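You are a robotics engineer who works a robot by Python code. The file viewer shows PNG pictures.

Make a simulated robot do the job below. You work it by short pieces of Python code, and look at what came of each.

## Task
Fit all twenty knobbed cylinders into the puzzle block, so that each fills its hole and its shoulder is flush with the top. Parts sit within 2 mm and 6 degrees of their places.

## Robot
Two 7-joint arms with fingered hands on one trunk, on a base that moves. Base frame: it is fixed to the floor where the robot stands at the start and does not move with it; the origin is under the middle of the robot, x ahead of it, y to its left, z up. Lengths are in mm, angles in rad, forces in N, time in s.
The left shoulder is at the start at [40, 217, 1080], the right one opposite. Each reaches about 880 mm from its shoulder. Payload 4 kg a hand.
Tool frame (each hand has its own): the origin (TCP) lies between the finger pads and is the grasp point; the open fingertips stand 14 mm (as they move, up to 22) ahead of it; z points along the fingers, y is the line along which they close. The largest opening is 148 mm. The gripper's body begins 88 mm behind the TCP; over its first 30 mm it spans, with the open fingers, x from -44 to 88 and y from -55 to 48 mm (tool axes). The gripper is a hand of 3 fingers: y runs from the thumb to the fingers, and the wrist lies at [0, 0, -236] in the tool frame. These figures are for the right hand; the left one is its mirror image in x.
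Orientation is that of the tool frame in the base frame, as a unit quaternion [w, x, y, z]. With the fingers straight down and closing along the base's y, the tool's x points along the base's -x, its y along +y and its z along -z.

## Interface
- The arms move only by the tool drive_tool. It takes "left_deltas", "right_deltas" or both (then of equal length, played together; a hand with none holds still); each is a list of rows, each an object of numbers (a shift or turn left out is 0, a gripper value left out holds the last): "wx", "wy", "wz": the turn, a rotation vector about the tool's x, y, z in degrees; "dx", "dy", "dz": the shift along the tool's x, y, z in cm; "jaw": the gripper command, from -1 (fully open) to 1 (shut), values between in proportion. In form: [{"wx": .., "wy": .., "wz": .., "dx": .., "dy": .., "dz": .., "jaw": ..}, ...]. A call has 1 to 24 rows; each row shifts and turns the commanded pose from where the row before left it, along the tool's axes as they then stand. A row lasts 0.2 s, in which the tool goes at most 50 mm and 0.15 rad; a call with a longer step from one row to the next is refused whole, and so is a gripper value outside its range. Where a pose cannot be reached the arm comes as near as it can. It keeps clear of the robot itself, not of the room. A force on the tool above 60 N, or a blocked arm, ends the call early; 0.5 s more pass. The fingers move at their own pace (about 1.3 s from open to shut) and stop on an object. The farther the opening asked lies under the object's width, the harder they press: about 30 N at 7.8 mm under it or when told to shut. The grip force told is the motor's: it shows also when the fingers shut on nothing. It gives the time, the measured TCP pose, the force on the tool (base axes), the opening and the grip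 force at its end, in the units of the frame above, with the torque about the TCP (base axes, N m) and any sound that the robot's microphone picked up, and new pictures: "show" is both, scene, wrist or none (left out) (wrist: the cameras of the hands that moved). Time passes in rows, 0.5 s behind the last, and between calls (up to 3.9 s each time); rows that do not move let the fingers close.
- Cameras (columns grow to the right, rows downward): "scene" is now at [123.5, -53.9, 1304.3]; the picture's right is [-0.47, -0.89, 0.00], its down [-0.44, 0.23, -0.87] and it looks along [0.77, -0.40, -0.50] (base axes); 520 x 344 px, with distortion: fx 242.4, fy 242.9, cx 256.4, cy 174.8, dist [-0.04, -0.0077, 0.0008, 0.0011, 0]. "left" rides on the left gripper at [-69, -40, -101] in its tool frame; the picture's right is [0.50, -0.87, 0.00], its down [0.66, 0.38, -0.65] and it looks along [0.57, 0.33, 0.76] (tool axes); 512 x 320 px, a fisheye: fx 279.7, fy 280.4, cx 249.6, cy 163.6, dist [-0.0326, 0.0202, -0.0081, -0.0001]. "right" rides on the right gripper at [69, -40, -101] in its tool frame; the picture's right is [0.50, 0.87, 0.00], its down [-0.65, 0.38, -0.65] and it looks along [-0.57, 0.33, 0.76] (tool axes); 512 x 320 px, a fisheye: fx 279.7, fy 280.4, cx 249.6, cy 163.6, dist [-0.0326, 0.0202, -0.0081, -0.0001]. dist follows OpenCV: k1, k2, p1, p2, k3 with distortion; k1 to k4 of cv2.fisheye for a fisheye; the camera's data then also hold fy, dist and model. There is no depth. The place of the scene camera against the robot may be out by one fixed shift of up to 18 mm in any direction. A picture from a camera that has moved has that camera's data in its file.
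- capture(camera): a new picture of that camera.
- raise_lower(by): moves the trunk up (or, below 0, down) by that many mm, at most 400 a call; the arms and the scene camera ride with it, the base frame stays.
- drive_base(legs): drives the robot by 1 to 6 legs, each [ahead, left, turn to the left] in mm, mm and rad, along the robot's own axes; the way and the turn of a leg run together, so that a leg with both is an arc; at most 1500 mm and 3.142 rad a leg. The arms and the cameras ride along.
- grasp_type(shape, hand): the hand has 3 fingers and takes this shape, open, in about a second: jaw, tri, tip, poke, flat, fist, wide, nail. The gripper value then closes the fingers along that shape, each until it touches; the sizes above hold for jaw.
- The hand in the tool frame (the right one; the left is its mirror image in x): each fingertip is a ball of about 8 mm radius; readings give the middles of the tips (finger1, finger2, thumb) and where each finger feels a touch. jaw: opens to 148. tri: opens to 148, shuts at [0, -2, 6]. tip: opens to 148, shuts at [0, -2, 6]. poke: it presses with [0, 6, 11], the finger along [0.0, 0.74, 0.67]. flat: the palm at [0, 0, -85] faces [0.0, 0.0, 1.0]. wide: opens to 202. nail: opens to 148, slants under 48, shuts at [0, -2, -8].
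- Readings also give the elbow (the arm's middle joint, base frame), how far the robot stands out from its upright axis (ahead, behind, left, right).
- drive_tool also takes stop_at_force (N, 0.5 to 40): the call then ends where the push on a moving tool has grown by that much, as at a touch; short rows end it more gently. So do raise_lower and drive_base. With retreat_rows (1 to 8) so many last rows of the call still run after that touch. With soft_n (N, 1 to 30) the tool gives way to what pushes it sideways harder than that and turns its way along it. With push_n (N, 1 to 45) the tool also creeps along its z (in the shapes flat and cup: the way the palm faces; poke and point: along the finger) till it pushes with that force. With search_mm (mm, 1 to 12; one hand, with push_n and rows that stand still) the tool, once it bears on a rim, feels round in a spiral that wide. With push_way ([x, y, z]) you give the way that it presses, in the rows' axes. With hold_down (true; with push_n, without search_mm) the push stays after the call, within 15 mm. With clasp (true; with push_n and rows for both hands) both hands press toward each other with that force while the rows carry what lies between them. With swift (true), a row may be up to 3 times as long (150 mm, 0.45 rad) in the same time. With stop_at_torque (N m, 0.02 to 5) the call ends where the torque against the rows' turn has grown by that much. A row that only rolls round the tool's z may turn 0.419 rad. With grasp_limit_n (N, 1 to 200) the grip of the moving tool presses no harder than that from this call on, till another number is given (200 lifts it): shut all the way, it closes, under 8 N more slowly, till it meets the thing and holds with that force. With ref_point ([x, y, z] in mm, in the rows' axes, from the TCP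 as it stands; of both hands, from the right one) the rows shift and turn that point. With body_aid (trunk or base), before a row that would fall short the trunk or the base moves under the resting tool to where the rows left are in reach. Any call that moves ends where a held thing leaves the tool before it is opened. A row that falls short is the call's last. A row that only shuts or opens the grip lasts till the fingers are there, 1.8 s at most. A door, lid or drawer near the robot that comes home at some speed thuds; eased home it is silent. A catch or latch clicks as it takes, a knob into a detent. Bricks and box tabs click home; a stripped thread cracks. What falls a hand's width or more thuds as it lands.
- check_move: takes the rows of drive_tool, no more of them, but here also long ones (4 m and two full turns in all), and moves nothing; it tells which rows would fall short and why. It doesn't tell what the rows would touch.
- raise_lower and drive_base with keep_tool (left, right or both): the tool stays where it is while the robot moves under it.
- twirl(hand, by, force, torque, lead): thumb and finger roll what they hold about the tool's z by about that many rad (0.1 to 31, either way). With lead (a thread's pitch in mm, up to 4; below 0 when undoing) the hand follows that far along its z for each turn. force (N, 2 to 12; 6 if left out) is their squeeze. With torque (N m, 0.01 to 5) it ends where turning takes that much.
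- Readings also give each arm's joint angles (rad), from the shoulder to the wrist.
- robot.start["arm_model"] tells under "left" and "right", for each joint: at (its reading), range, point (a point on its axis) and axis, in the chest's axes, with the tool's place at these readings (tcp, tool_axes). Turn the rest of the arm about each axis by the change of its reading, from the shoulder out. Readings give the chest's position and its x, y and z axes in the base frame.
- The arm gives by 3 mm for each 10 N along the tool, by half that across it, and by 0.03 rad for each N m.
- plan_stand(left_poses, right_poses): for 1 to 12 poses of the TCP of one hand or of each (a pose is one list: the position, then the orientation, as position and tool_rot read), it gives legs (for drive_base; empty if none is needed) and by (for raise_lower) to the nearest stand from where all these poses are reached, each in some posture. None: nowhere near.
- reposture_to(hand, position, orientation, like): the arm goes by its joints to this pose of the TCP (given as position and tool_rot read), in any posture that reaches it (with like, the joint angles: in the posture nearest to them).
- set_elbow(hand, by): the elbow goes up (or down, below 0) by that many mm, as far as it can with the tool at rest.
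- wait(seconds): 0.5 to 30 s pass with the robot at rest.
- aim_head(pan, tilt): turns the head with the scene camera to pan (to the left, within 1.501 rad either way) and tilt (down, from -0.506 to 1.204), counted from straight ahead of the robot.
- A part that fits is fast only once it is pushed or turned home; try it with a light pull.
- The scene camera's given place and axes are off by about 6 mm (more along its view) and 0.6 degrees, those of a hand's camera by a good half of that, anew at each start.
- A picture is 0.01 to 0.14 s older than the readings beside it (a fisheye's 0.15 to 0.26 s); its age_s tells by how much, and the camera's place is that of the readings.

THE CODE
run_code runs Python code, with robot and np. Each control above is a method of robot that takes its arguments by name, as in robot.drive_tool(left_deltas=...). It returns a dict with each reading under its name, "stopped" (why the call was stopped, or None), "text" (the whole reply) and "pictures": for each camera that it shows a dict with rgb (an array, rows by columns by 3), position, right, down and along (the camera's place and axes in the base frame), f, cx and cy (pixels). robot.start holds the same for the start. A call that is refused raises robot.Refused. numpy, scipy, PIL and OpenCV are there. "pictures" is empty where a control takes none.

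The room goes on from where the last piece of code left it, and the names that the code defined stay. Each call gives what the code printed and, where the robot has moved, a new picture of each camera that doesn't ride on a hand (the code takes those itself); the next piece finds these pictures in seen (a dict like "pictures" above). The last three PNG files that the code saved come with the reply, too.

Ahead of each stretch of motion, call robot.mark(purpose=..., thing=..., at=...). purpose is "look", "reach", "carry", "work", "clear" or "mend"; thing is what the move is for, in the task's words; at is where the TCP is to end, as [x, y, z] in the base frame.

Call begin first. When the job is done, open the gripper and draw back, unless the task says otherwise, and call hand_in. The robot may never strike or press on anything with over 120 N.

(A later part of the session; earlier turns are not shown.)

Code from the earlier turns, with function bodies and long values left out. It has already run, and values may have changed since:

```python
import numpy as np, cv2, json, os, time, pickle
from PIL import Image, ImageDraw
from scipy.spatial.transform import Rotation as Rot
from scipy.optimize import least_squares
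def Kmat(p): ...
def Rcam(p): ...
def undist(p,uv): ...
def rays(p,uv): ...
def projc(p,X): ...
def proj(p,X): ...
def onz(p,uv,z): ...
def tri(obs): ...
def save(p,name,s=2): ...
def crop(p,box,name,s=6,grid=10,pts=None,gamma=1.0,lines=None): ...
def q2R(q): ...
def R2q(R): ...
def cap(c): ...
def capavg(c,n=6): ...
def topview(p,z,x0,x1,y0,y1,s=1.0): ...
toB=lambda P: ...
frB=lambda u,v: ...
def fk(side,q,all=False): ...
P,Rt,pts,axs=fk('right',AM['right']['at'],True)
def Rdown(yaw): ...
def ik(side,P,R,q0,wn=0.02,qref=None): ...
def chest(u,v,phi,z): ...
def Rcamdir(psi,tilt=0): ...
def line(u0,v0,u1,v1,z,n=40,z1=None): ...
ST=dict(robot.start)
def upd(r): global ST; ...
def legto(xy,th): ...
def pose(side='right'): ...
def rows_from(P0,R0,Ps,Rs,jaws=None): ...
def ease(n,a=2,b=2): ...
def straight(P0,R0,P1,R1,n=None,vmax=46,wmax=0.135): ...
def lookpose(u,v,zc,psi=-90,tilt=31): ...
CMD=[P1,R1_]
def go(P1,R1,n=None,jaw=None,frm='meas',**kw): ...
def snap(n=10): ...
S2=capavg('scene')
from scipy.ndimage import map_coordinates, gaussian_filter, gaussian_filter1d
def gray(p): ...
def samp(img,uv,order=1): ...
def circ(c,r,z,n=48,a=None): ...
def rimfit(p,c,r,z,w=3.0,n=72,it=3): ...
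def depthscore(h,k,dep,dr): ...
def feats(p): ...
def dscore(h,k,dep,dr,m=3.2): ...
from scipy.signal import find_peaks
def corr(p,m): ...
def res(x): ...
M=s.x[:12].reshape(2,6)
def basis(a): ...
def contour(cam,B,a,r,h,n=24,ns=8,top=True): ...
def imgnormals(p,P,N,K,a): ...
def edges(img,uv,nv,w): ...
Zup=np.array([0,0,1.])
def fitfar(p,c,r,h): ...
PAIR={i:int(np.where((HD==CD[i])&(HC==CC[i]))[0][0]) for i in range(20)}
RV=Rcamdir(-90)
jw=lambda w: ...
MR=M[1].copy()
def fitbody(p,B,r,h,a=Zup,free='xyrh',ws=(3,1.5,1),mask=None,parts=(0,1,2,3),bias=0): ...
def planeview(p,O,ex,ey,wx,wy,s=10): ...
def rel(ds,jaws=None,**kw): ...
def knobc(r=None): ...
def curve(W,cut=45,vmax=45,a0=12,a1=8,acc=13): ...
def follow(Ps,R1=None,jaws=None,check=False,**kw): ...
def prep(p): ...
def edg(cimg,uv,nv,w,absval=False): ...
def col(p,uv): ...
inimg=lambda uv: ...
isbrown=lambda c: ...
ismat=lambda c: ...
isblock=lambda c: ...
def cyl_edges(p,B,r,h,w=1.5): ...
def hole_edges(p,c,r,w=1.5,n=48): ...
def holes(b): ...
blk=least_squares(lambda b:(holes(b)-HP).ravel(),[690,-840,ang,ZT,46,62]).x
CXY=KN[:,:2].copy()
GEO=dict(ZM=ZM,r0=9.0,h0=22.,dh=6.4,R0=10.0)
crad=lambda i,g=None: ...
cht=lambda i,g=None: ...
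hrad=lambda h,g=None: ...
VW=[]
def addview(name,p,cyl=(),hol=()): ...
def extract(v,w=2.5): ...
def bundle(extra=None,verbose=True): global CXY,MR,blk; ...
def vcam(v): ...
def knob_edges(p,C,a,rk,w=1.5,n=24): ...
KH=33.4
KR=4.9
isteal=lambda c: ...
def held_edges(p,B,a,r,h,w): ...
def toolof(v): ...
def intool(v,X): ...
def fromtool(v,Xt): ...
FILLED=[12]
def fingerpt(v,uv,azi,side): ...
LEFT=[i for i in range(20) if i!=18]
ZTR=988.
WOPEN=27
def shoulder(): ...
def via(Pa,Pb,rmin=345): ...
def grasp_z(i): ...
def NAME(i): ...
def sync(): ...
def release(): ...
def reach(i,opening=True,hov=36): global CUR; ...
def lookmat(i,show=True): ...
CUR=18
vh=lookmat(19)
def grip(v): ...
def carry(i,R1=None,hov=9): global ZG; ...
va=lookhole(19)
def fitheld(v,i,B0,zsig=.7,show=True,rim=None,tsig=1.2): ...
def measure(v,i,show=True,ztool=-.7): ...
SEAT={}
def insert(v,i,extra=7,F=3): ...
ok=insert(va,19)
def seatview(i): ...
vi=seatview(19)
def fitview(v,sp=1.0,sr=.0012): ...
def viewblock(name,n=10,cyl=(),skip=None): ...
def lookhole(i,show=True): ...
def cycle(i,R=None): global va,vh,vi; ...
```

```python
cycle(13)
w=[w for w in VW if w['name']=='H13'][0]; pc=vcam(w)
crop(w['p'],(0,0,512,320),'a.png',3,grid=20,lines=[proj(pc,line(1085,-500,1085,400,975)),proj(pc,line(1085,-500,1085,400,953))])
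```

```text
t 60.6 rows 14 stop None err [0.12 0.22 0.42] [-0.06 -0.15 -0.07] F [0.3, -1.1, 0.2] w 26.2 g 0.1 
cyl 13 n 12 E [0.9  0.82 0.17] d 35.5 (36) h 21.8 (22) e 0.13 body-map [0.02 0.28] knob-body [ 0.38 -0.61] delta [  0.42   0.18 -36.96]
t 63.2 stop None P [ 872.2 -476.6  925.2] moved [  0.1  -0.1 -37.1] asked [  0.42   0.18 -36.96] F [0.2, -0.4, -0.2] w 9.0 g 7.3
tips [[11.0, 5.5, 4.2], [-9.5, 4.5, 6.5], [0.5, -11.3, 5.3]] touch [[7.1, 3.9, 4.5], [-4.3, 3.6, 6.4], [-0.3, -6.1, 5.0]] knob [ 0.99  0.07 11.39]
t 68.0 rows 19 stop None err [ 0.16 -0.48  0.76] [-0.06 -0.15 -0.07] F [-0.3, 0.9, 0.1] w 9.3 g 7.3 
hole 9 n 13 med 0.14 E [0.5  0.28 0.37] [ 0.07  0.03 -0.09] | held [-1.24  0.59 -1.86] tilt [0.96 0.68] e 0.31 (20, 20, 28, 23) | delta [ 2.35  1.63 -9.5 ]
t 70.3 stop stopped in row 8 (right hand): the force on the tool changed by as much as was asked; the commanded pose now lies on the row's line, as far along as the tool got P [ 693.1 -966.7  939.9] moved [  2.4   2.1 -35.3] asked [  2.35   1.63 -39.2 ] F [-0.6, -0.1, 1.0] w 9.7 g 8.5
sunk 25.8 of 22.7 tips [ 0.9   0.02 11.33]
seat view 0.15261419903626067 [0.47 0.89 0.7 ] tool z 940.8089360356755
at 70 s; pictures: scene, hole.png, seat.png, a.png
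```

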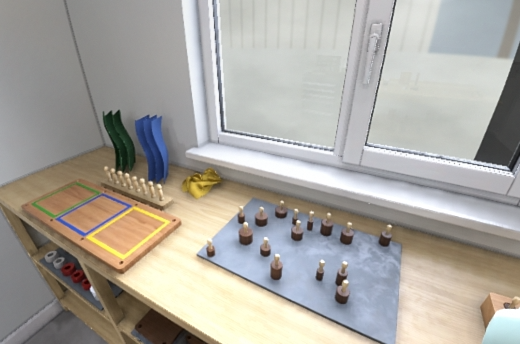

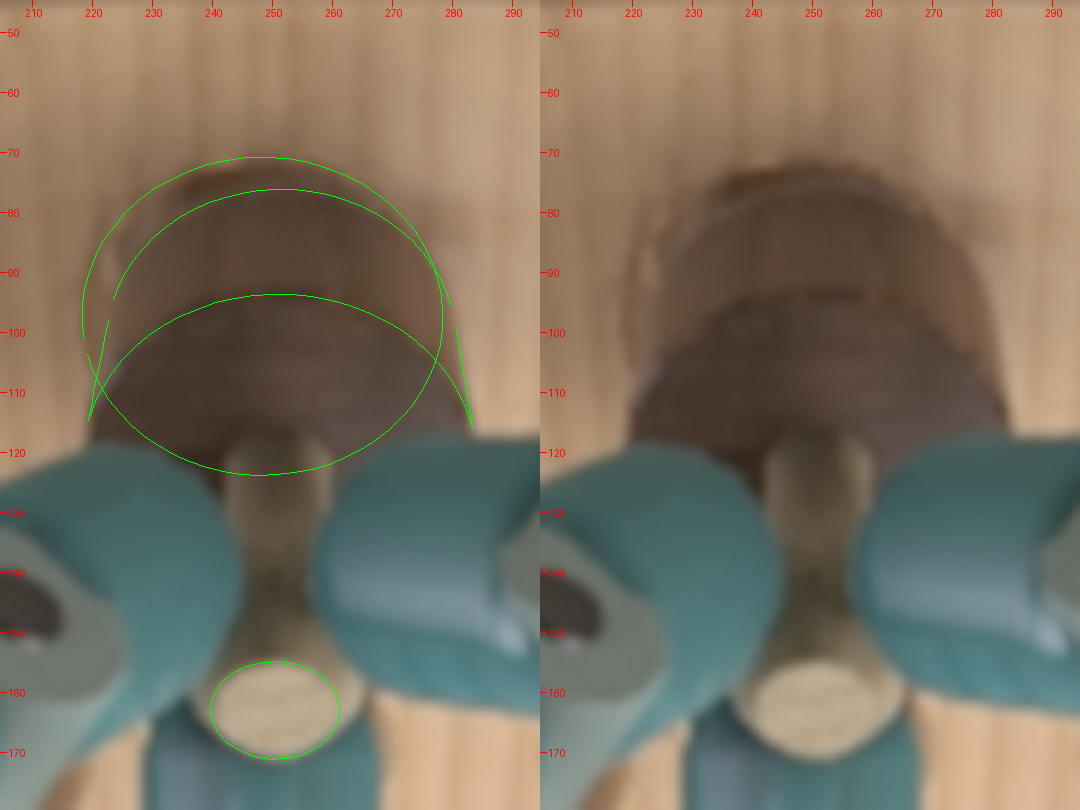

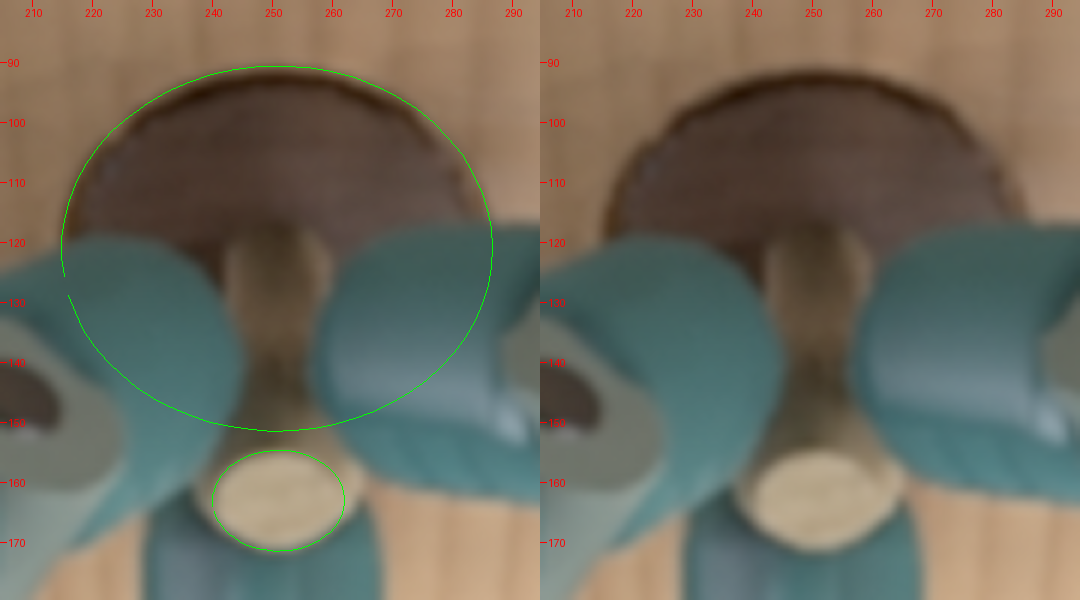

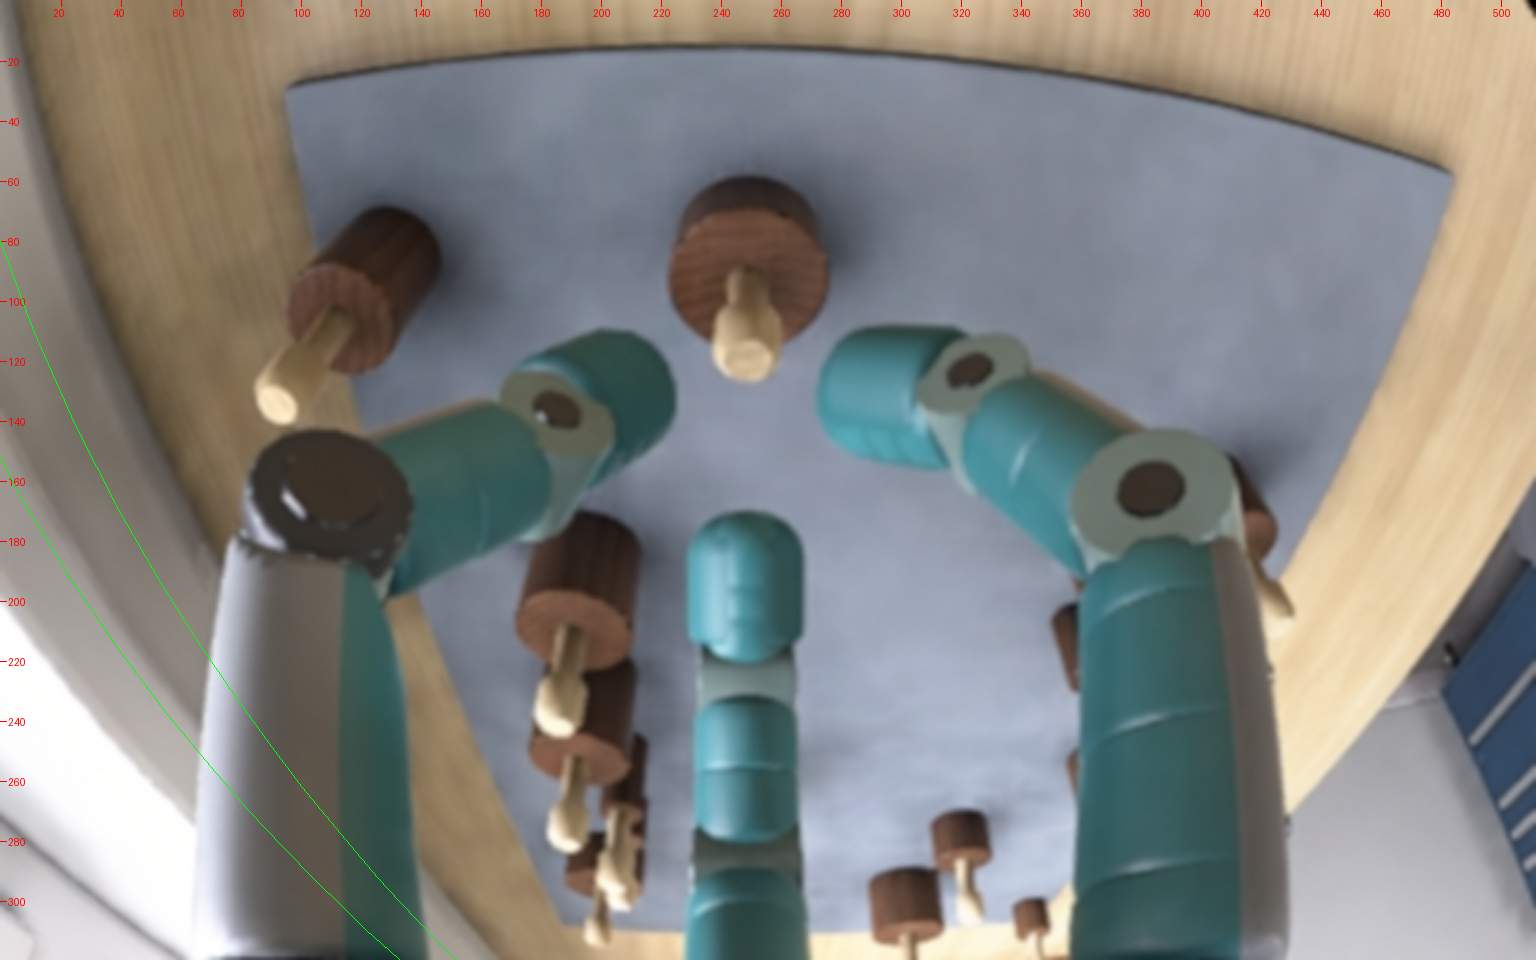

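```python
def byname(n): return [w for w in VW if w['name']==n][-1]
def profile(pc,v0,uvals,z):
    return col(pc,proj(pc,np.array([np.r_[frB(u,v0),z] for u in uvals]))).mean(1)
us=np.arange(1040,1200,.5); out=[]
S2c=prep(corr(S2,M[0]))
for nm,pc,v0 in [('R1',vcam(VW[0]),-100),('H13',vcam(byname('H13')),-150),('A19',vcam(byname('A19')),-350),('S2',S2c,-200)]:
    pr=profile(pc,v0,us,975); g=gaussian_filter1d(pr,2,order=1); pk,_=find_peaks(abs(g),height=.6)
    cb=toB(pc['position'])[0]; print(nm,cb,pc['position'][2],[(us[k],round(g[k],1)) for k in pk])
    out.append((cb[0],pc['position'][2],us[g.argmax()]))
print(out)
A_=[];b_=[]
for u0,z0,u1 in out:
    d=np.array([u1-u0,975-z0]); nn=np.array([-d[1],d[0]])/np.linalg.norm(d)/np.linalg.norm(d); A_.append(nn); b_.append(nn@[u0,z0])
sol=np.linalg.lstsq(np.array(A_),np.array(b_),rcond=None)[0]; print(sol,(np.array(A_)@sol-b_)*280)
crop(VW[0]['p'],(0,0,260,320),'a.png',3,grid=20,lines=[proj(vcam(VW[0]),line(sol[0],-700,sol[0],500,sol[1]))])
```

```text
R1 [ 747.81 -526.47] 1375.8121709978739 [(np.float64(1056.0), np.float32(-0.8)), (np.float64(1060.0), np.float32(-0.8)), (np.float64(1070.5), np.float32(1.3)), (np.float64(1091.0), np.float32(2.8)), (np.float64(1112.5), np.float32(3.4)), (np.float64(1184.0), np.float32(-7.8))]
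H13 [ 945.27 -389.53] 1060.9871941222507 [(np.float64(1043.5), np.float32(1.6)), (np.float64(1048.0), np.float32(-8.5)), (np.float64(1076.0), np.float32(1.7)), (np.float64(1122.0), np.float32(4.6)), (np.float64(1138.5), np.float32(2.3))]
A19 [ 900.43 -658.73] 1085.853549598788 [(np.float64(1061.5), np.float32(1.8)), (np.float64(1128.0), np.float32(2.9)), (np.float64(1139.0), np.float32(8.8))]
S2 [ 384.34 -212.68] 1403.7479747211646 [(np.float64(1078.0), np.float32(2.0)), (np.float64(1121.5), np.float32(2.7)), (np.float64(1149.0), np.float32(-0.6))]
[(np.float64(747.8089001094897), np.float64(1375.8121709978739), np.float64(1112.5)), (np.float64(945.2667433356075), np.float64(1060.9871941222507), np.float64(1122.0)), (np.float64(900.4262930827372), np.float64(1085.853549598788), np.float64(1139.0)), (np.float64(384.3408411639845), np.float64(1403.7479747211646), np.float64(1121.5))]
[1098.3   989.24] [-0.47  3.48 -4.5   0.21]
at 70 s; pictures: a.png
```

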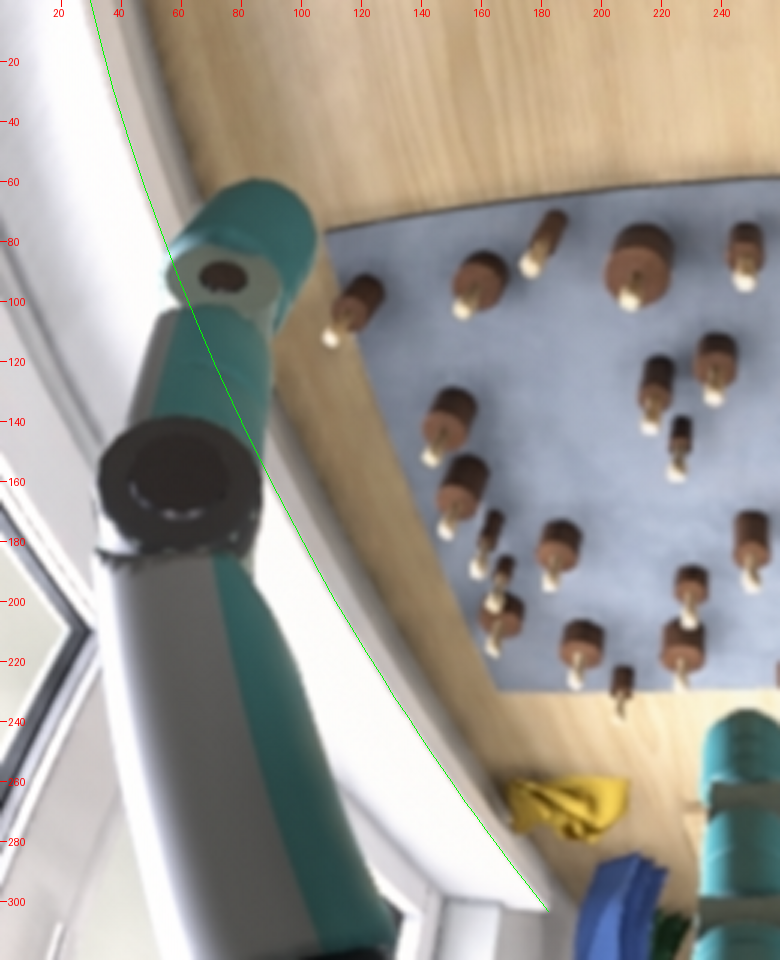

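```python
KOFF=np.array([-3.0,-.1])
def reach(i,R1,opening=True,hov=36):
    global CUR
    sync(); P0=CMD[0].copy(); g=np.r_[CXY[i]-(R1@np.r_[KOFF,0])[:2],grasp_z(i)]
    P1=g+[0,0,hov]; Pa=np.r_[P0[:2],ZTR]; Pb=np.r_[P1[:2],max(ZTR,P1[2])]
    W=[P0,Pa]+via(Pa,Pb)+([Pb,P1] if Pb[2]-P1[2]>6 else [P1])
    Ps=curve(W,cut=22,a0=12,a1=10); Ps=np.vstack(([P0[None]] if opening else [])+[Ps,Ps[-1:]])
    jaws=[jw(WOPEN)]*len(Ps)
    txt=follow(Ps,R1,jaws,check=True)
    if not txt.startswith('every'): print(txt); raise RuntimeError('reach')
    robot.mark(purpose='reach',thing=NAME(i),at=[float(a) for a in g]); CUR=i
    return follow(Ps,R1,jaws,grasp_limit_n=10)
def follow(Ps,R1=None,jaws=None,check=False,**kw):
    P0,R0=CMD; R1=R0 if R1 is None else R1; n=len(Ps)
    rv=Rot.from_matrix(R0.T@R1).as_rotvec()
    hd=np.r_[0,np.cumsum(np.linalg.norm(np.diff(np.vstack([P0,Ps])[:,:2],axis=0),axis=1))][1:]
    s=hd/hd[-1] if hd[-1]>100 else (np.arange(n)+1)/n   # turn while travelling
    Rs=[R0@Rot.from_rotvec(rv*a).as_matrix() for a in s]
    rows=rows_from(P0,R0,Ps,Rs,jaws)
    if check: return robot.check_move(right_deltas=rows)['text']
    r=upd(robot.drive_tool(right_deltas=rows,**kw)); CMD[:]=[np.array(Ps[-1]),R1]
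    P,R=pose(); print('t',r['t'],'rows',n,'stop',r['stopped'],'err',P-Ps[-1],np.degrees(Rot.from_matrix(R@R1.T).as_rotvec()),'F',r['right_ft_force'],'w',r['right_width'],'g',r['right_gripper_force'],'elbow z',r['right_elbow'][2],[ (k,r[k]) for k in r if 'sound' in k or 'heard' in k])
    return r
def carry(i,R1,hov=10):
    h=PAIR[i]; sync(); P0=CMD[0].copy(); c=holes(blk)[h]; off=KOFF+np.clip(knobc()[:2],-3,3)*.8
    P1=np.r_[c[:2]-(R1@np.r_[off,0])[:2],grasp_z(i)+blk[3]-GEO['ZM']+hov]
    zt=grasp_z(i)+90
    Pa=np.r_[P0[:2],zt]; Pb=np.r_[P1[:2],zt]
    Ps=curve([P0,Pa]+via(Pa,Pb)+[Pb,P1],cut=24,a0=12,a1=8,acc=12); Ps=np.vstack([Ps,Ps[-1:]])
    txt=follow(Ps,R1,check=True)
    if not txt.startswith('every'): print(txt); raise RuntimeError('carry')
    robot.mark(purpose='carry',thing=NAME(i),at=[float(a) for a in P1-[0,0,hov+cht(i)]])
    r=follow(Ps,R1); LEFT.remove(i); return r
def place(i,R2):
    global va,vi
    r=carry(i,R2); assert r['stopped'] is None and 6<r['right_width']<16
    va=lookhole(i); assert va['ok'],'hole check'
    assert insert(va,i),'seat check'
    FILLED.append(PAIR[i]); vi=seatview(i)
def cycle(i,R=None,R2=None):
    global vh
    R=RV if R is None else R; R2=R if R2 is None else R2
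    r=reach(i,R); assert r['stopped'] is None
    vh=lookmat(i); assert vh['ok'],'hover check'
    assert grip(vh),'grip check'
    place(i,R2)
R120=Rcamdir(-120)
r=reach(12,R120); vh=lookmat(12); print(vh['ok'])
pc=vcam(vh); crop(vh['p'],(0,0,512,320),'a.png',3,grid=20,lines=[proj(pc,line(1097,-500,1097,400,989)),proj(pc,line(1097,-500,1097,400,962))])
```

```text
t 75.1 rows 18 stop None err [-0.51 -0.54  0.4 ] [-0.13  0.09 -0.12] F [-0.1, -0.1, -0.9] w 27.3 g 0.1 elbow z 1213.1 []
cyl 12 n 9 E [-0.3   1.53 -0.9 ] d 29.3 (30) h 34.3 (34) e 0.12 body-map [0.26 0.12] knob-body [-0.26 -0.26] delta [  1.41   0.17 -39.18]
True
at 75 s; pictures: scene, hover.png, a.png
```

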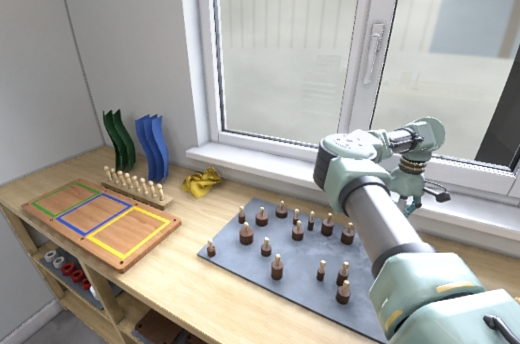

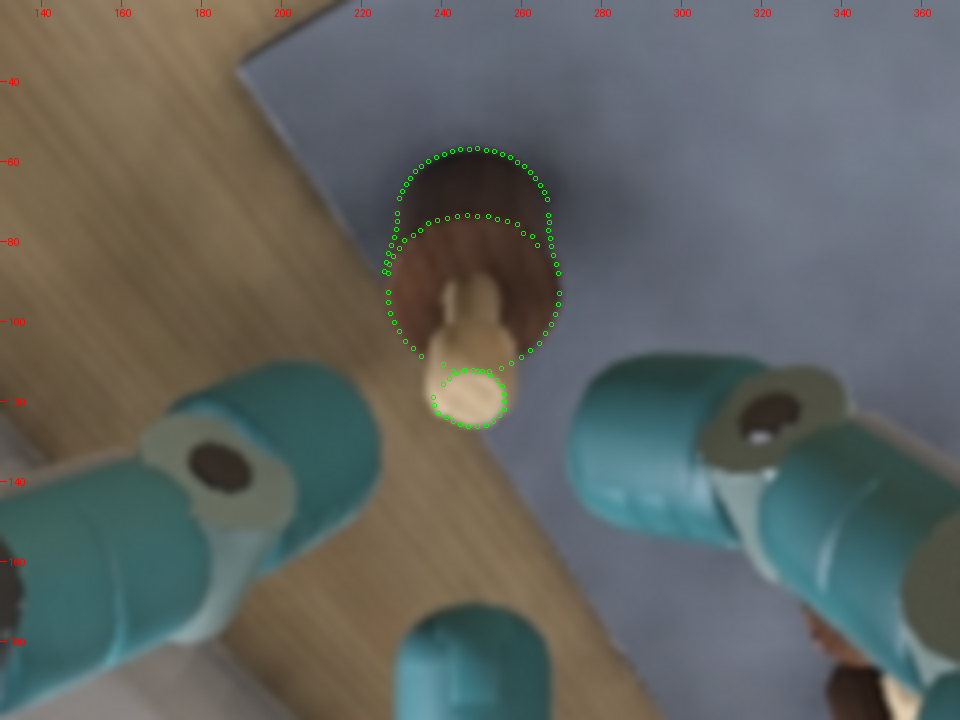

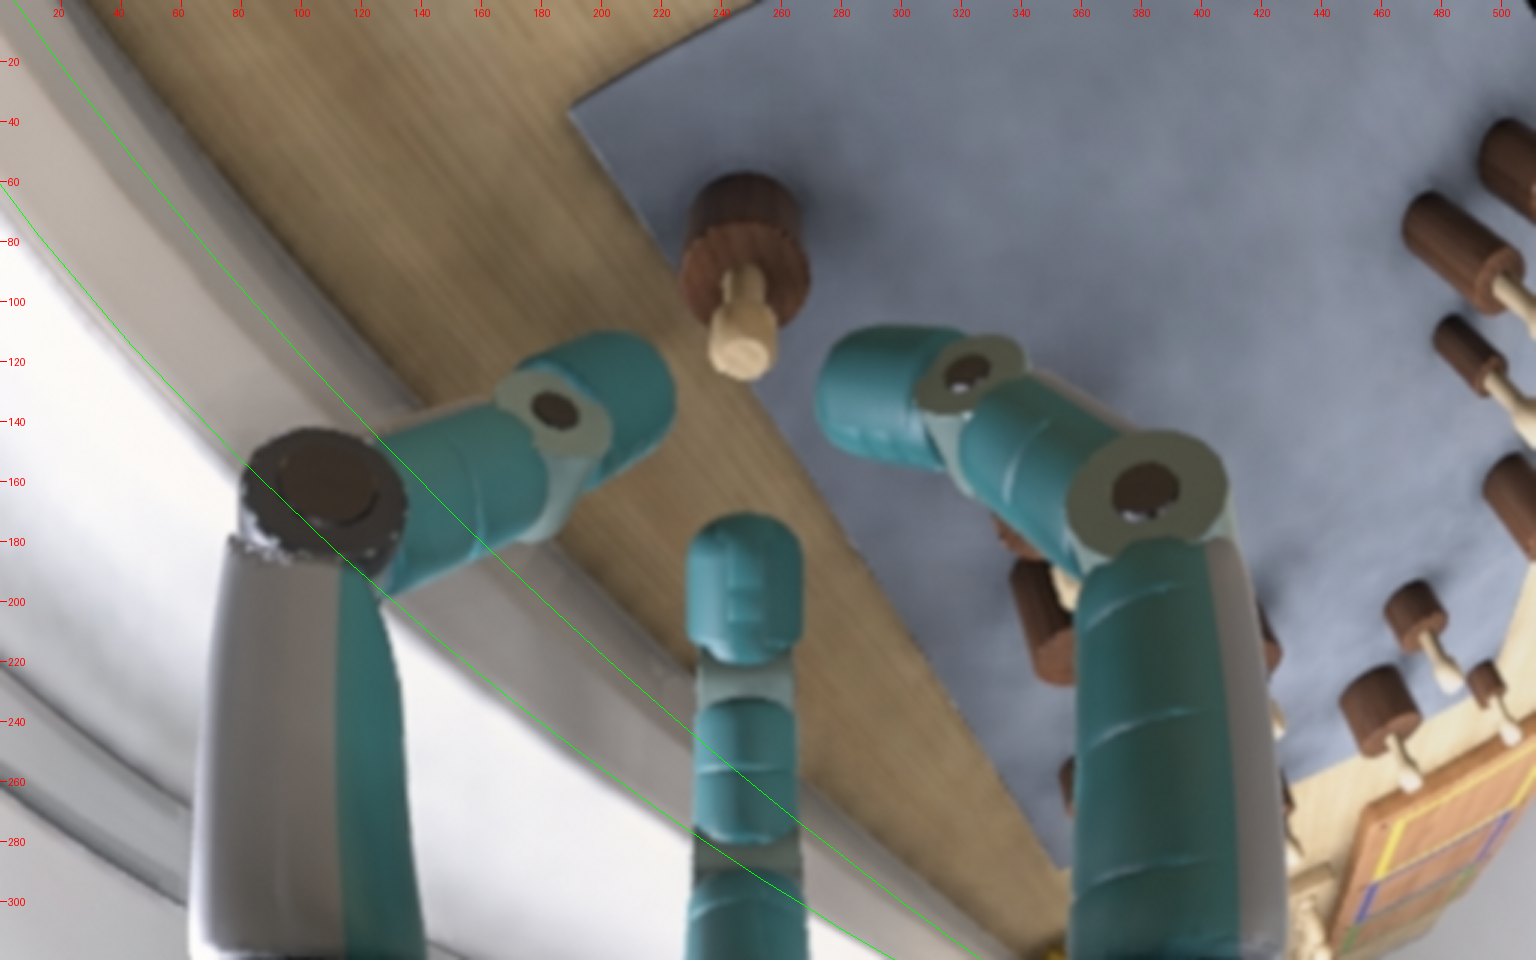

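```python
_grip=grip
def grip(v):
    v['delta'][2]=.5*v['delta'][2]+.5*(grasp_z(CUR)-pose()[0][2]); return _grip(v)
assert grip(vh)
place(12,R120)
```

```text
t 77.7 stop None P [ 963.5 -492.8  937.1] moved [  1.1   1.4 -37.2] asked [  1.41   0.17 -37.79] F [-0.1, -0.7, 0.0] w 9.8 g 10.2
tips [[9.5, 4.0, 5.8], [-10.1, 6.4, 5.3], [-0.1, -13.9, 5.3]] touch [[4.4, 1.7, 6.1], [-5.2, 2.4, 4.8], [0.1, -7.4, 5.3]] knob [-1.16 -1.81 12.14]
t 81.9 rows 18 stop None err [-0.61 -2.14 -0.56] [ 0.    0.   -0.12] F [0.2, -0.2, 0.0] w 9.9 g 9.9 elbow z 1270.6 []
hole 8 n 13 med 0.17 E [1.58 0.03 0.16] [-0.06  0.01  0.16] | held [-2.68 -3.02 -1.74] tilt [1.41 1.53] e 0.40 (11, 16, 26, 24) | delta [  3.97   2.69 -10.49]
t 83.4 stop stopped in row 4 (right hand): the force on the tool changed by as much as was asked; the commanded pose now lies on the row's line, as far along as the tool got P [ 703.1 -903.7  977.2] moved [ 4.5  3.6 -9.7] asked [  3.97   2.69 -52.21] F [0.3, -0.3, 0.5] w 9.7 g 10.3
sunk -0.8 of 34.7 tips [-1.17 -0.1  12.14]
Traceback (most recent call last):
  File "code48", line 6, in <module>
    place(12,R120)
    ~~~~~^^^^^^^^^
  File "code47", line 39, in place
    assert insert(va,i),'seat check'
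           ~~~~~~^^^^^^
AssertionError: seat check
at 83 s; pictures: scene, hole.png
```

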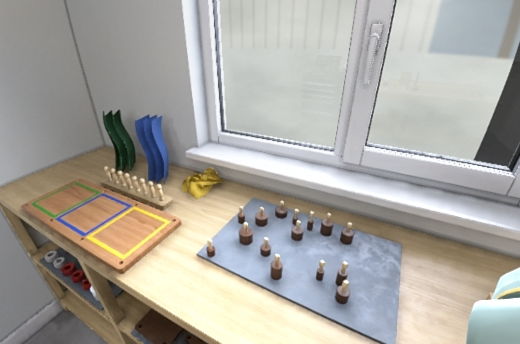

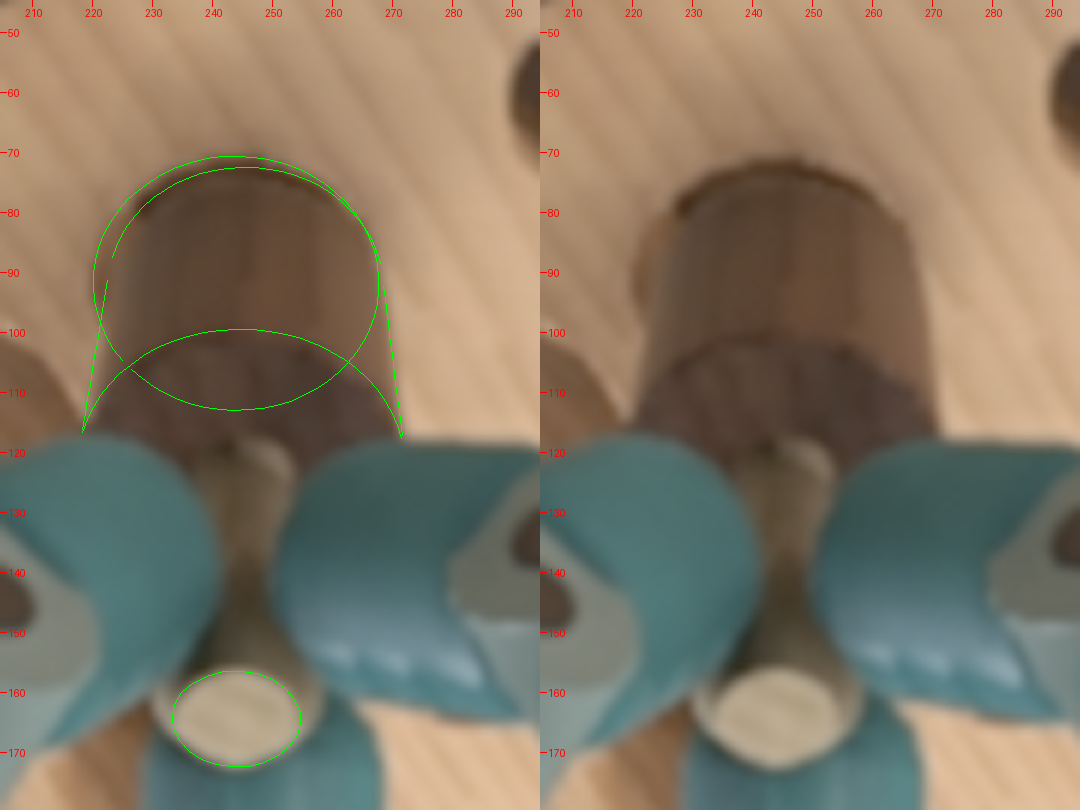

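```python
vb=viewblock('B12',24); pc=vcam(vb); c=holes(blk)[8]
print(vb['med'],vb['E'][:3],toolof(vb)[0],ST['right_fingertips'])
Bt=np.r_[c[:2],c[2]]
P,N,K=contour(pc['position'],Bt,Zup,crad(12),cht(12),n=28,ns=12); u=proj(pc,P)
a1=crop(vb['p'],(205,60,285,180),None,8,lines=[proj(pc,circ(c,hrad(8),c[2],60)),u[K==3],u[K==0],proj(pc,circ(c,KR,c[2]+cht(12)+KH,40))],gamma=.7); a2=crop(vb['p'],(205,60,285,180),None,8,gamma=.7)
Image.fromarray(np.hstack([np.array(a1),np.array(a2)])).save('hole.png')
```

```text
0.168412145823588 [3.42 0.94 1.  ] [ 701.06 -902.87  976.63] [[9.6, 5.5, 6.1], [-12.0, 5.4, 5.4], [-0.2, -12.2, 6.7]]
at 83 s; pictures: hole.png
```

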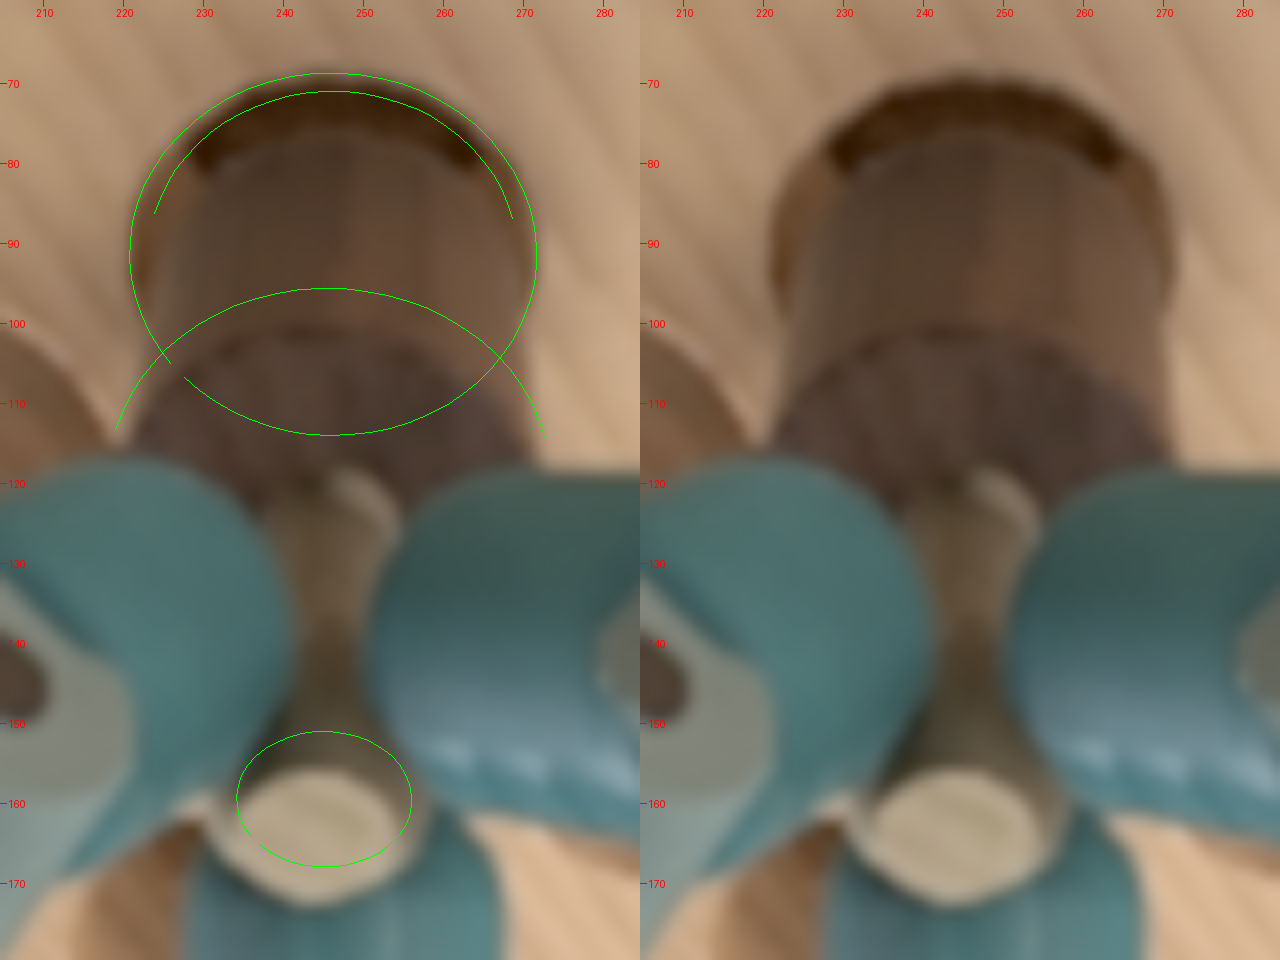

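```python
import matplotlib; matplotlib.use('Agg'); import matplotlib.pyplot as plt
def knobfit(v,i,ztool=-2.0):
    p=vcam(v); k=fromtool(v,np.r_[KOFF,ztool])
    for w in(6,4,2,1.3):
        ok2,E2,nv2,N2=knob_edges(p,k,Zup,KR,w); k[:2]=least_squares(lambda q:((proj(p,np.r_[q,k[2]]+KR*N2)-E2)*nv2).sum(1)[ok2],k[:2],loss='cauchy',f_scale=max(.5,w/3)).x
    return k
fig,axs=plt.subplots(7,4,figsize=(16,14))
for row,(nm,i) in enumerate([('A18',18),('B18c',18),('A19',19),('A14',14),('A13',13),('A12',12),('B12',12)]):
    v=byname(nm); p=vcam(v); k=knobfit(v,i); B=k-[0,0,cht(i)+KH]; print(nm,holes(blk)[PAIR[i]]-B)
    P,N,K=contour(p['position'],B,Zup,crad(i),cht(i),n=28,ns=12); s=np.arange(-4,4.01,.1)
    e1=p['position']-B; e1[2]=0; e1/=np.linalg.norm(e1)
    for cidx,kk in enumerate([0,3]):
        Q=P[K==kk][8:20]; c_=np.array([col(p,proj(p,Q+e1*a)).mean(0) for a in s])
        axs[row,2*cidx].plot(s,np.log(c_.mean(1))); axs[row,2*cidx+1].plot(s,np.log(c_[:,0]/c_[:,2])); axs[row,2*cidx].set_title(nm+(' foot' if kk==0 else ' shoulder')+' lum'); axs[row,2*cidx+1].set_title('chroma')
        axs[row,2*cidx].grid(); axs[row,2*cidx+1].grid()
plt.tight_layout(); plt.savefig('a.png',dpi=90); plt.close()
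```

```text
Traceback (most recent call last):
  File "code50", line 2, in <module>
    import matplotlib; matplotlib.use('Agg'); import matplotlib.pyplot as plt
    ^^^^^^^^^^^^^^^^^
ModuleNotFoundError: No module named 'matplotlib'
at 83 s; pictures: none, as the robot has not moved
```

```python
def knobfit(v,i,ztool=-2.0):
    p=vcam(v); k=fromtool(v,np.r_[KOFF,ztool])
    for w in(6,4,2,1.3):
        ok2,E2,nv2,N2=knob_edges(p,k,Zup,KR,w); k[:2]=least_squares(lambda q:((proj(p,np.r_[q,k[2]]+KR*N2)-E2)*nv2).sum(1)[ok2],k[:2],loss='cauchy',f_scale=max(.5,w/3)).x
    return k
def plot(s,y,title,W=380,Hh=170):
    im=Image.new('RGB',(W,Hh),'white'); d=ImageDraw.Draw(im); X=lambda a:(a-s[0])/(s[-1]-s[0])*(W-10)+5
    for a in range(int(s[0]),int(s[-1])+1): d.line([X(a),0,X(a),Hh],fill=(255,0,0) if a==0 else (220,220,220))
    Y=Hh-8-(y-y.min())/(np.ptp(y)+1e-9)*(Hh-25); d.line(list(zip(X(s),Y)),fill=(0,0,200),width=2); d.text((5,2),title+' range %.2f'%np.ptp(y),fill=(0,0,0)); d.rectangle([0,0,W-1,Hh-1],outline=(0,0,0)); return np.array(im)
def profs(v,i,B):
    p=vcam(v); P,N,K=contour(p['position'],B,Zup,crad(i),cht(i),n=28,ns=12); s=np.arange(-4,4.01,.1)
    e1=p['position']-B; e1[2]=0; e1/=np.linalg.norm(e1); out=[]
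    for kk,nm in [(0,'foot'),(3,'shoulder')]:
        Q=P[K==kk][7:21]; c_=np.array([col(p,proj(p,Q+e1*a)).mean(0) for a in s])
        out+=[plot(s,np.log(c_.mean(1)),v['name']+' '+nm+' lum'),plot(s,np.log(c_[:,0]/c_[:,2]),'chroma')]
    return np.hstack(out)
rows=[]
for nm,i in [('A18',18),('B18c',18),('A19',19),('A14',14),('A13',13),('A12',12),('B12',12)]:
    v=byname(nm); k=knobfit(v,i); B=k-[0,0,cht(i)+KH]; print(nm,holes(blk)[PAIR[i]]-B); rows.append(profs(v,i,B))
Image.fromarray(np.vstack(rows)).save('a.png')
```

```text
A18 [ -0.13  -4.42 -20.31]
B18c [ 0.64  1.63 -8.22]
A19 [  0.04   1.11 -10.81]
A14 [  1.79   1.89 -10.16]
A13 [ 1.4   1.07 -9.64]
A12 [  2.53   1.07 -10.75]
B12 [-2.5  -1.92  0.33]
at 83 s; pictures: a.png
```

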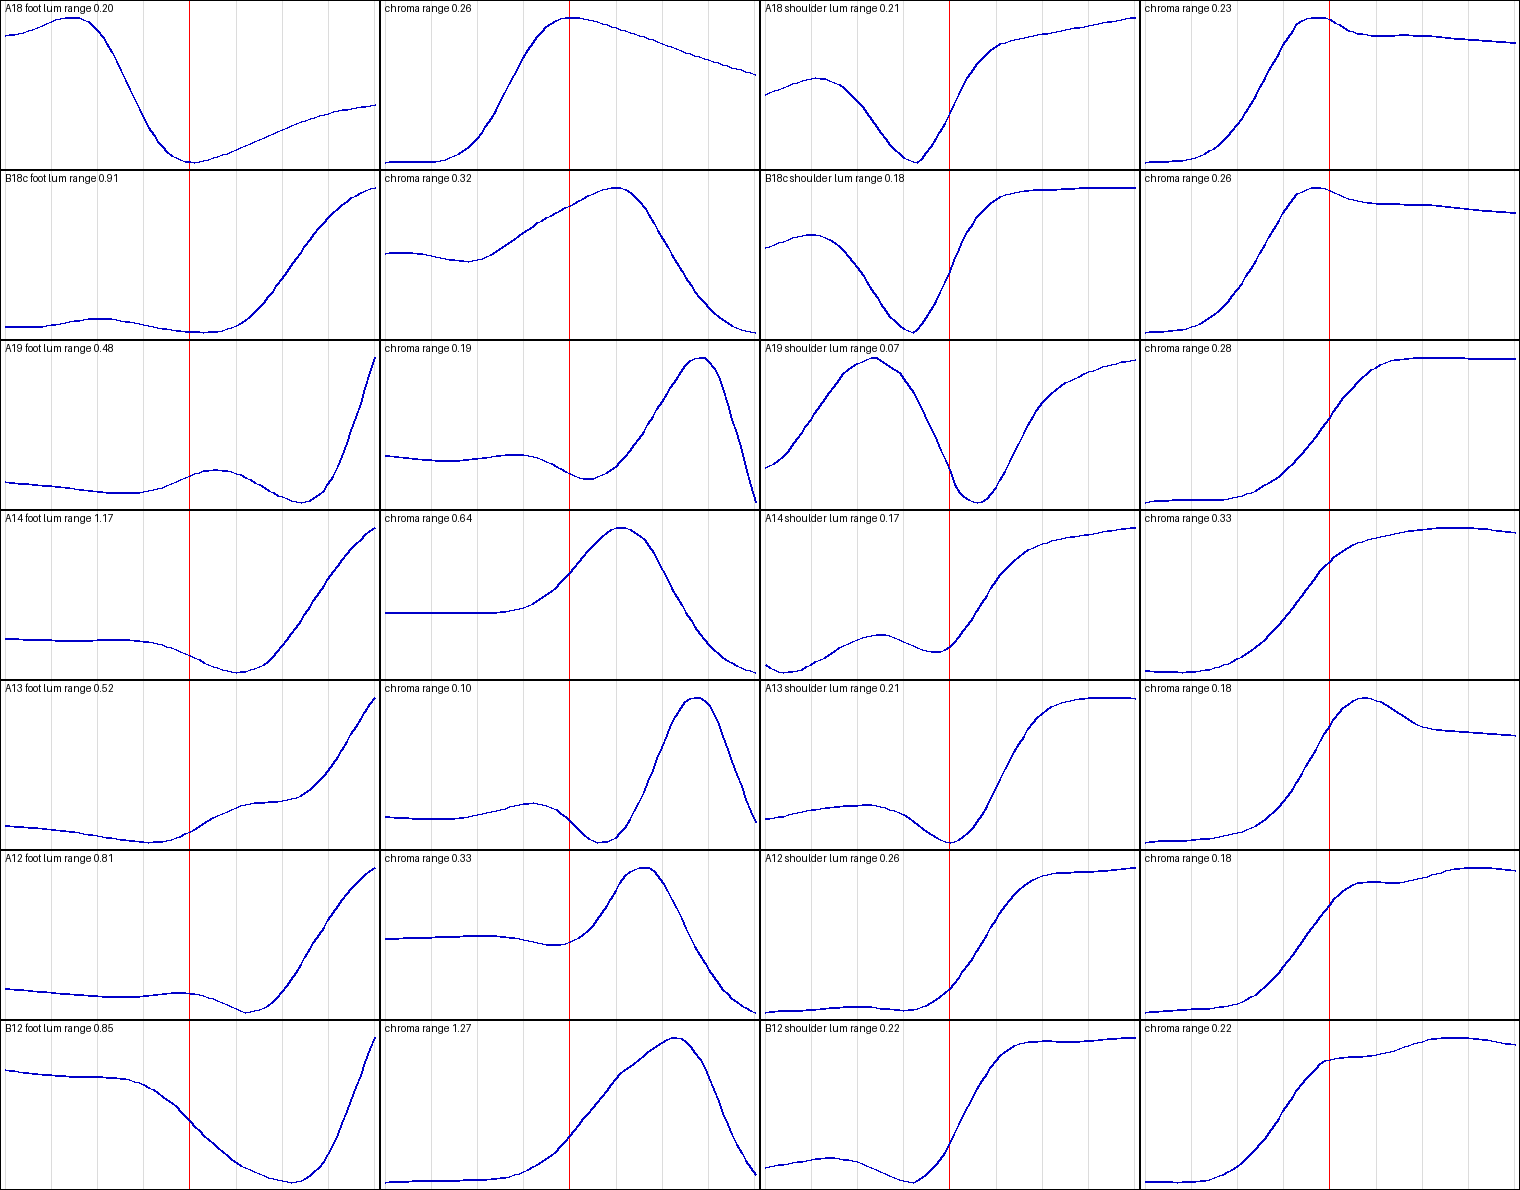

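```python
def measure(v,i,show=True,ztool=-2.0):
    h=PAIR[i]; c=holes(blk)[h]; p=vcam(v); k=knobfit(v,i,ztool); B=k-[0,0,cht(i)+KH]; r=crad(i); H_=cht(i)
    e1=p['position']-B; e1[2]=0; e1/=np.linalg.norm(e1); e2=np.cross(Zup,e1)
    # shoulder colour edge along the view
    P,N,K=contour(p['position'],B,Zup,r,H_,n=28,ns=12); s=np.arange(-3.5,3.51,.1); Q=P[K==3][7:21]
    c_=np.array([col(p,proj(p,Q+e1*a)).mean(0) for a in s]); g=gaussian_filter1d(np.log(c_[:,0]/c_[:,2]),4,order=1,mode='nearest'); ds=s[g.argmax()]+.5
    # side edges across the view (upper two thirds, clear of the rim and the fingers)
    uv,nv=imgnormals(p,P,N,K,Zup); o,st=edg(p['c_gray'],uv,nv,3); E=uv+nv*o[:,None]
    rim=proj(p,circ(c,hrad(h),c[2],120)); far=np.linalg.norm(E[:,None]-rim[None],axis=2).min(1)>2.5
    ok=(K==1)&(st>6)&far&isblock(col(p,E+3*nv)*1.15)&~isteal(col(p,E-2*nv)); sg=np.sign(N@e2)
    mm=np.linalg.norm(P-p['position'],axis=1)/p['f']; ol=[np.median((o*mm)[ok&(sg==q)]) if (ok&(sg==q)).sum()>=2 else np.nan for q in(1,-1)]
    if np.isnan(ol).all(): dl=0
    elif np.isnan(ol[0]): dl=-(ol[1]+.3)
    elif np.isnan(ol[1]): dl=ol[0]+.3
    else: dl=(ol[0]-ol[1])/2
    B=B+e1*np.clip(1.2*ds,-2,2)+e2*np.clip(1.25*dl,-2,2); d=c-B
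    print('hole',h,'n',len(v['he']),'med %.2f'%v['med'],'E',v['E'][:3],'| knob',intool(v,k),'ds %.2f dl %.2f'%(ds,dl),np.round(ol,2),'| delta',d)
    v['delta']=d; v['B']=B; v['ok']=abs(ds)<1.3 and abs(dl)<1.3 and np.linalg.norm(d[:2])<7 and len(v['he'])>=3 and v['med']<.45
    if show:
        a=k-B; a/=np.linalg.norm(a); P,N,K=contour(p['position'],B,a,r,H_,n=28,ns=12); u=proj(p,P)
        L=[u[K==0],u[K==3],u[K==1][:12],u[K==1][12:],proj(p,circ(k,KR,k[2],40)),proj(p,circ(c,hrad(h),c[2],60))]
        a1=crop(v['p'],(205,45,295,180),None,5,lines=L,gamma=.7); a2=crop(v['p'],(205,45,295,180),None,5,gamma=.7)
        Image.fromarray(np.hstack([np.array(a1),np.array(a2)])).save('hole%d.png'%i)
    return v
for nm,i in [('A18',18),('B18c',18),('A19',19),('A14',14),('A13',13),('A12',12),('B12',12)]: measure(byname(nm),i,False)
eW=R120@np.array([.866,-.5,0]); print(eW)
robot.mark(purpose='mend',thing=NAME(12),at=[700.9,-906.,941.])
sync(); z0=CMD[0][2]
r=rel([eW*1.0+[0,0,2],eW*2.1,[0,0,-3]]+[[0,0,-5]]*8,stop_at_force=3); print(z0-pose()[0][2])
vi=seatview(12)
```

```text
hole 12 n 6 med 0.00 E [-0.84 -0.84  0.58] | knob [ 0.92 -1.2  -2.  ] ds -0.90 dl -0.15 [-0.7 -0.4] | delta [ -0.14  -5.51 -20.31]
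hole 12 n 8 med 0.19 E [ 0.47 -0.53 -0.64] | knob [ 1.07 -1.1  -2.01] ds -1.00 dl 0.26 [-0.26 -0.78] | delta [ 0.11  0.51 -8.22]
hole 0 n 6 med 0.26 E [ 0.08 -0.28  0.98] | knob [-3.42 -0.79 -2.  ] ds 0.40 dl 0.23 [ 0.17 -0.29] | delta [ -0.15   1.64 -10.81]
hole 6 n 6 med 0.14 E [-0.15  0.36  0.57] | knob [-2.49  0.3  -2.  ] ds -0.10 dl 0.29 [ 0.09 -0.48] | delta [  1.42   1.83 -10.16]
hole 9 n 13 med 0.14 E [0.5  0.28 0.37] | knob [-2.32  0.13 -2.  ] ds 0.10 dl -0.49 [-0.33  0.64] | delta [ 2.02  1.08 -9.64]
hole 8 n 13 med 0.17 E [1.58 0.03 0.16] | knob [-4.4  -1.96 -2.  ] ds -0.10 dl -0.35 [-0.52  0.18] | delta [  2.77   0.68 -10.75]
hole 8 n 13 med 0.17 E [3.42 0.94 1.  ] | knob [-4.42 -2.1  -2.  ] ds -0.50 dl -0.82 [-1.15  0.49] | delta [-2.15 -3.06  0.33]
[-0.65 -0.76  0.  ]
t 86.4 stop stopped in row 11 (right hand): the force on the tool changed by as much as was asked; the commanded pose now lies on the row's line, as far along as the tool got P [ 701.5 -906.5  941.1] moved [ -1.6  -2.8 -36.1] asked [ -2.01  -2.36 -41.  ] F [-1.3, 0.5, -0.1] w 11.3 g 9.7
36.10000000000002
seat view 0.1935684076149971 [ 2.17  1.02 -0.78] tool z 940.2680356898046
at 86 s; pictures: scene, seat.png
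```

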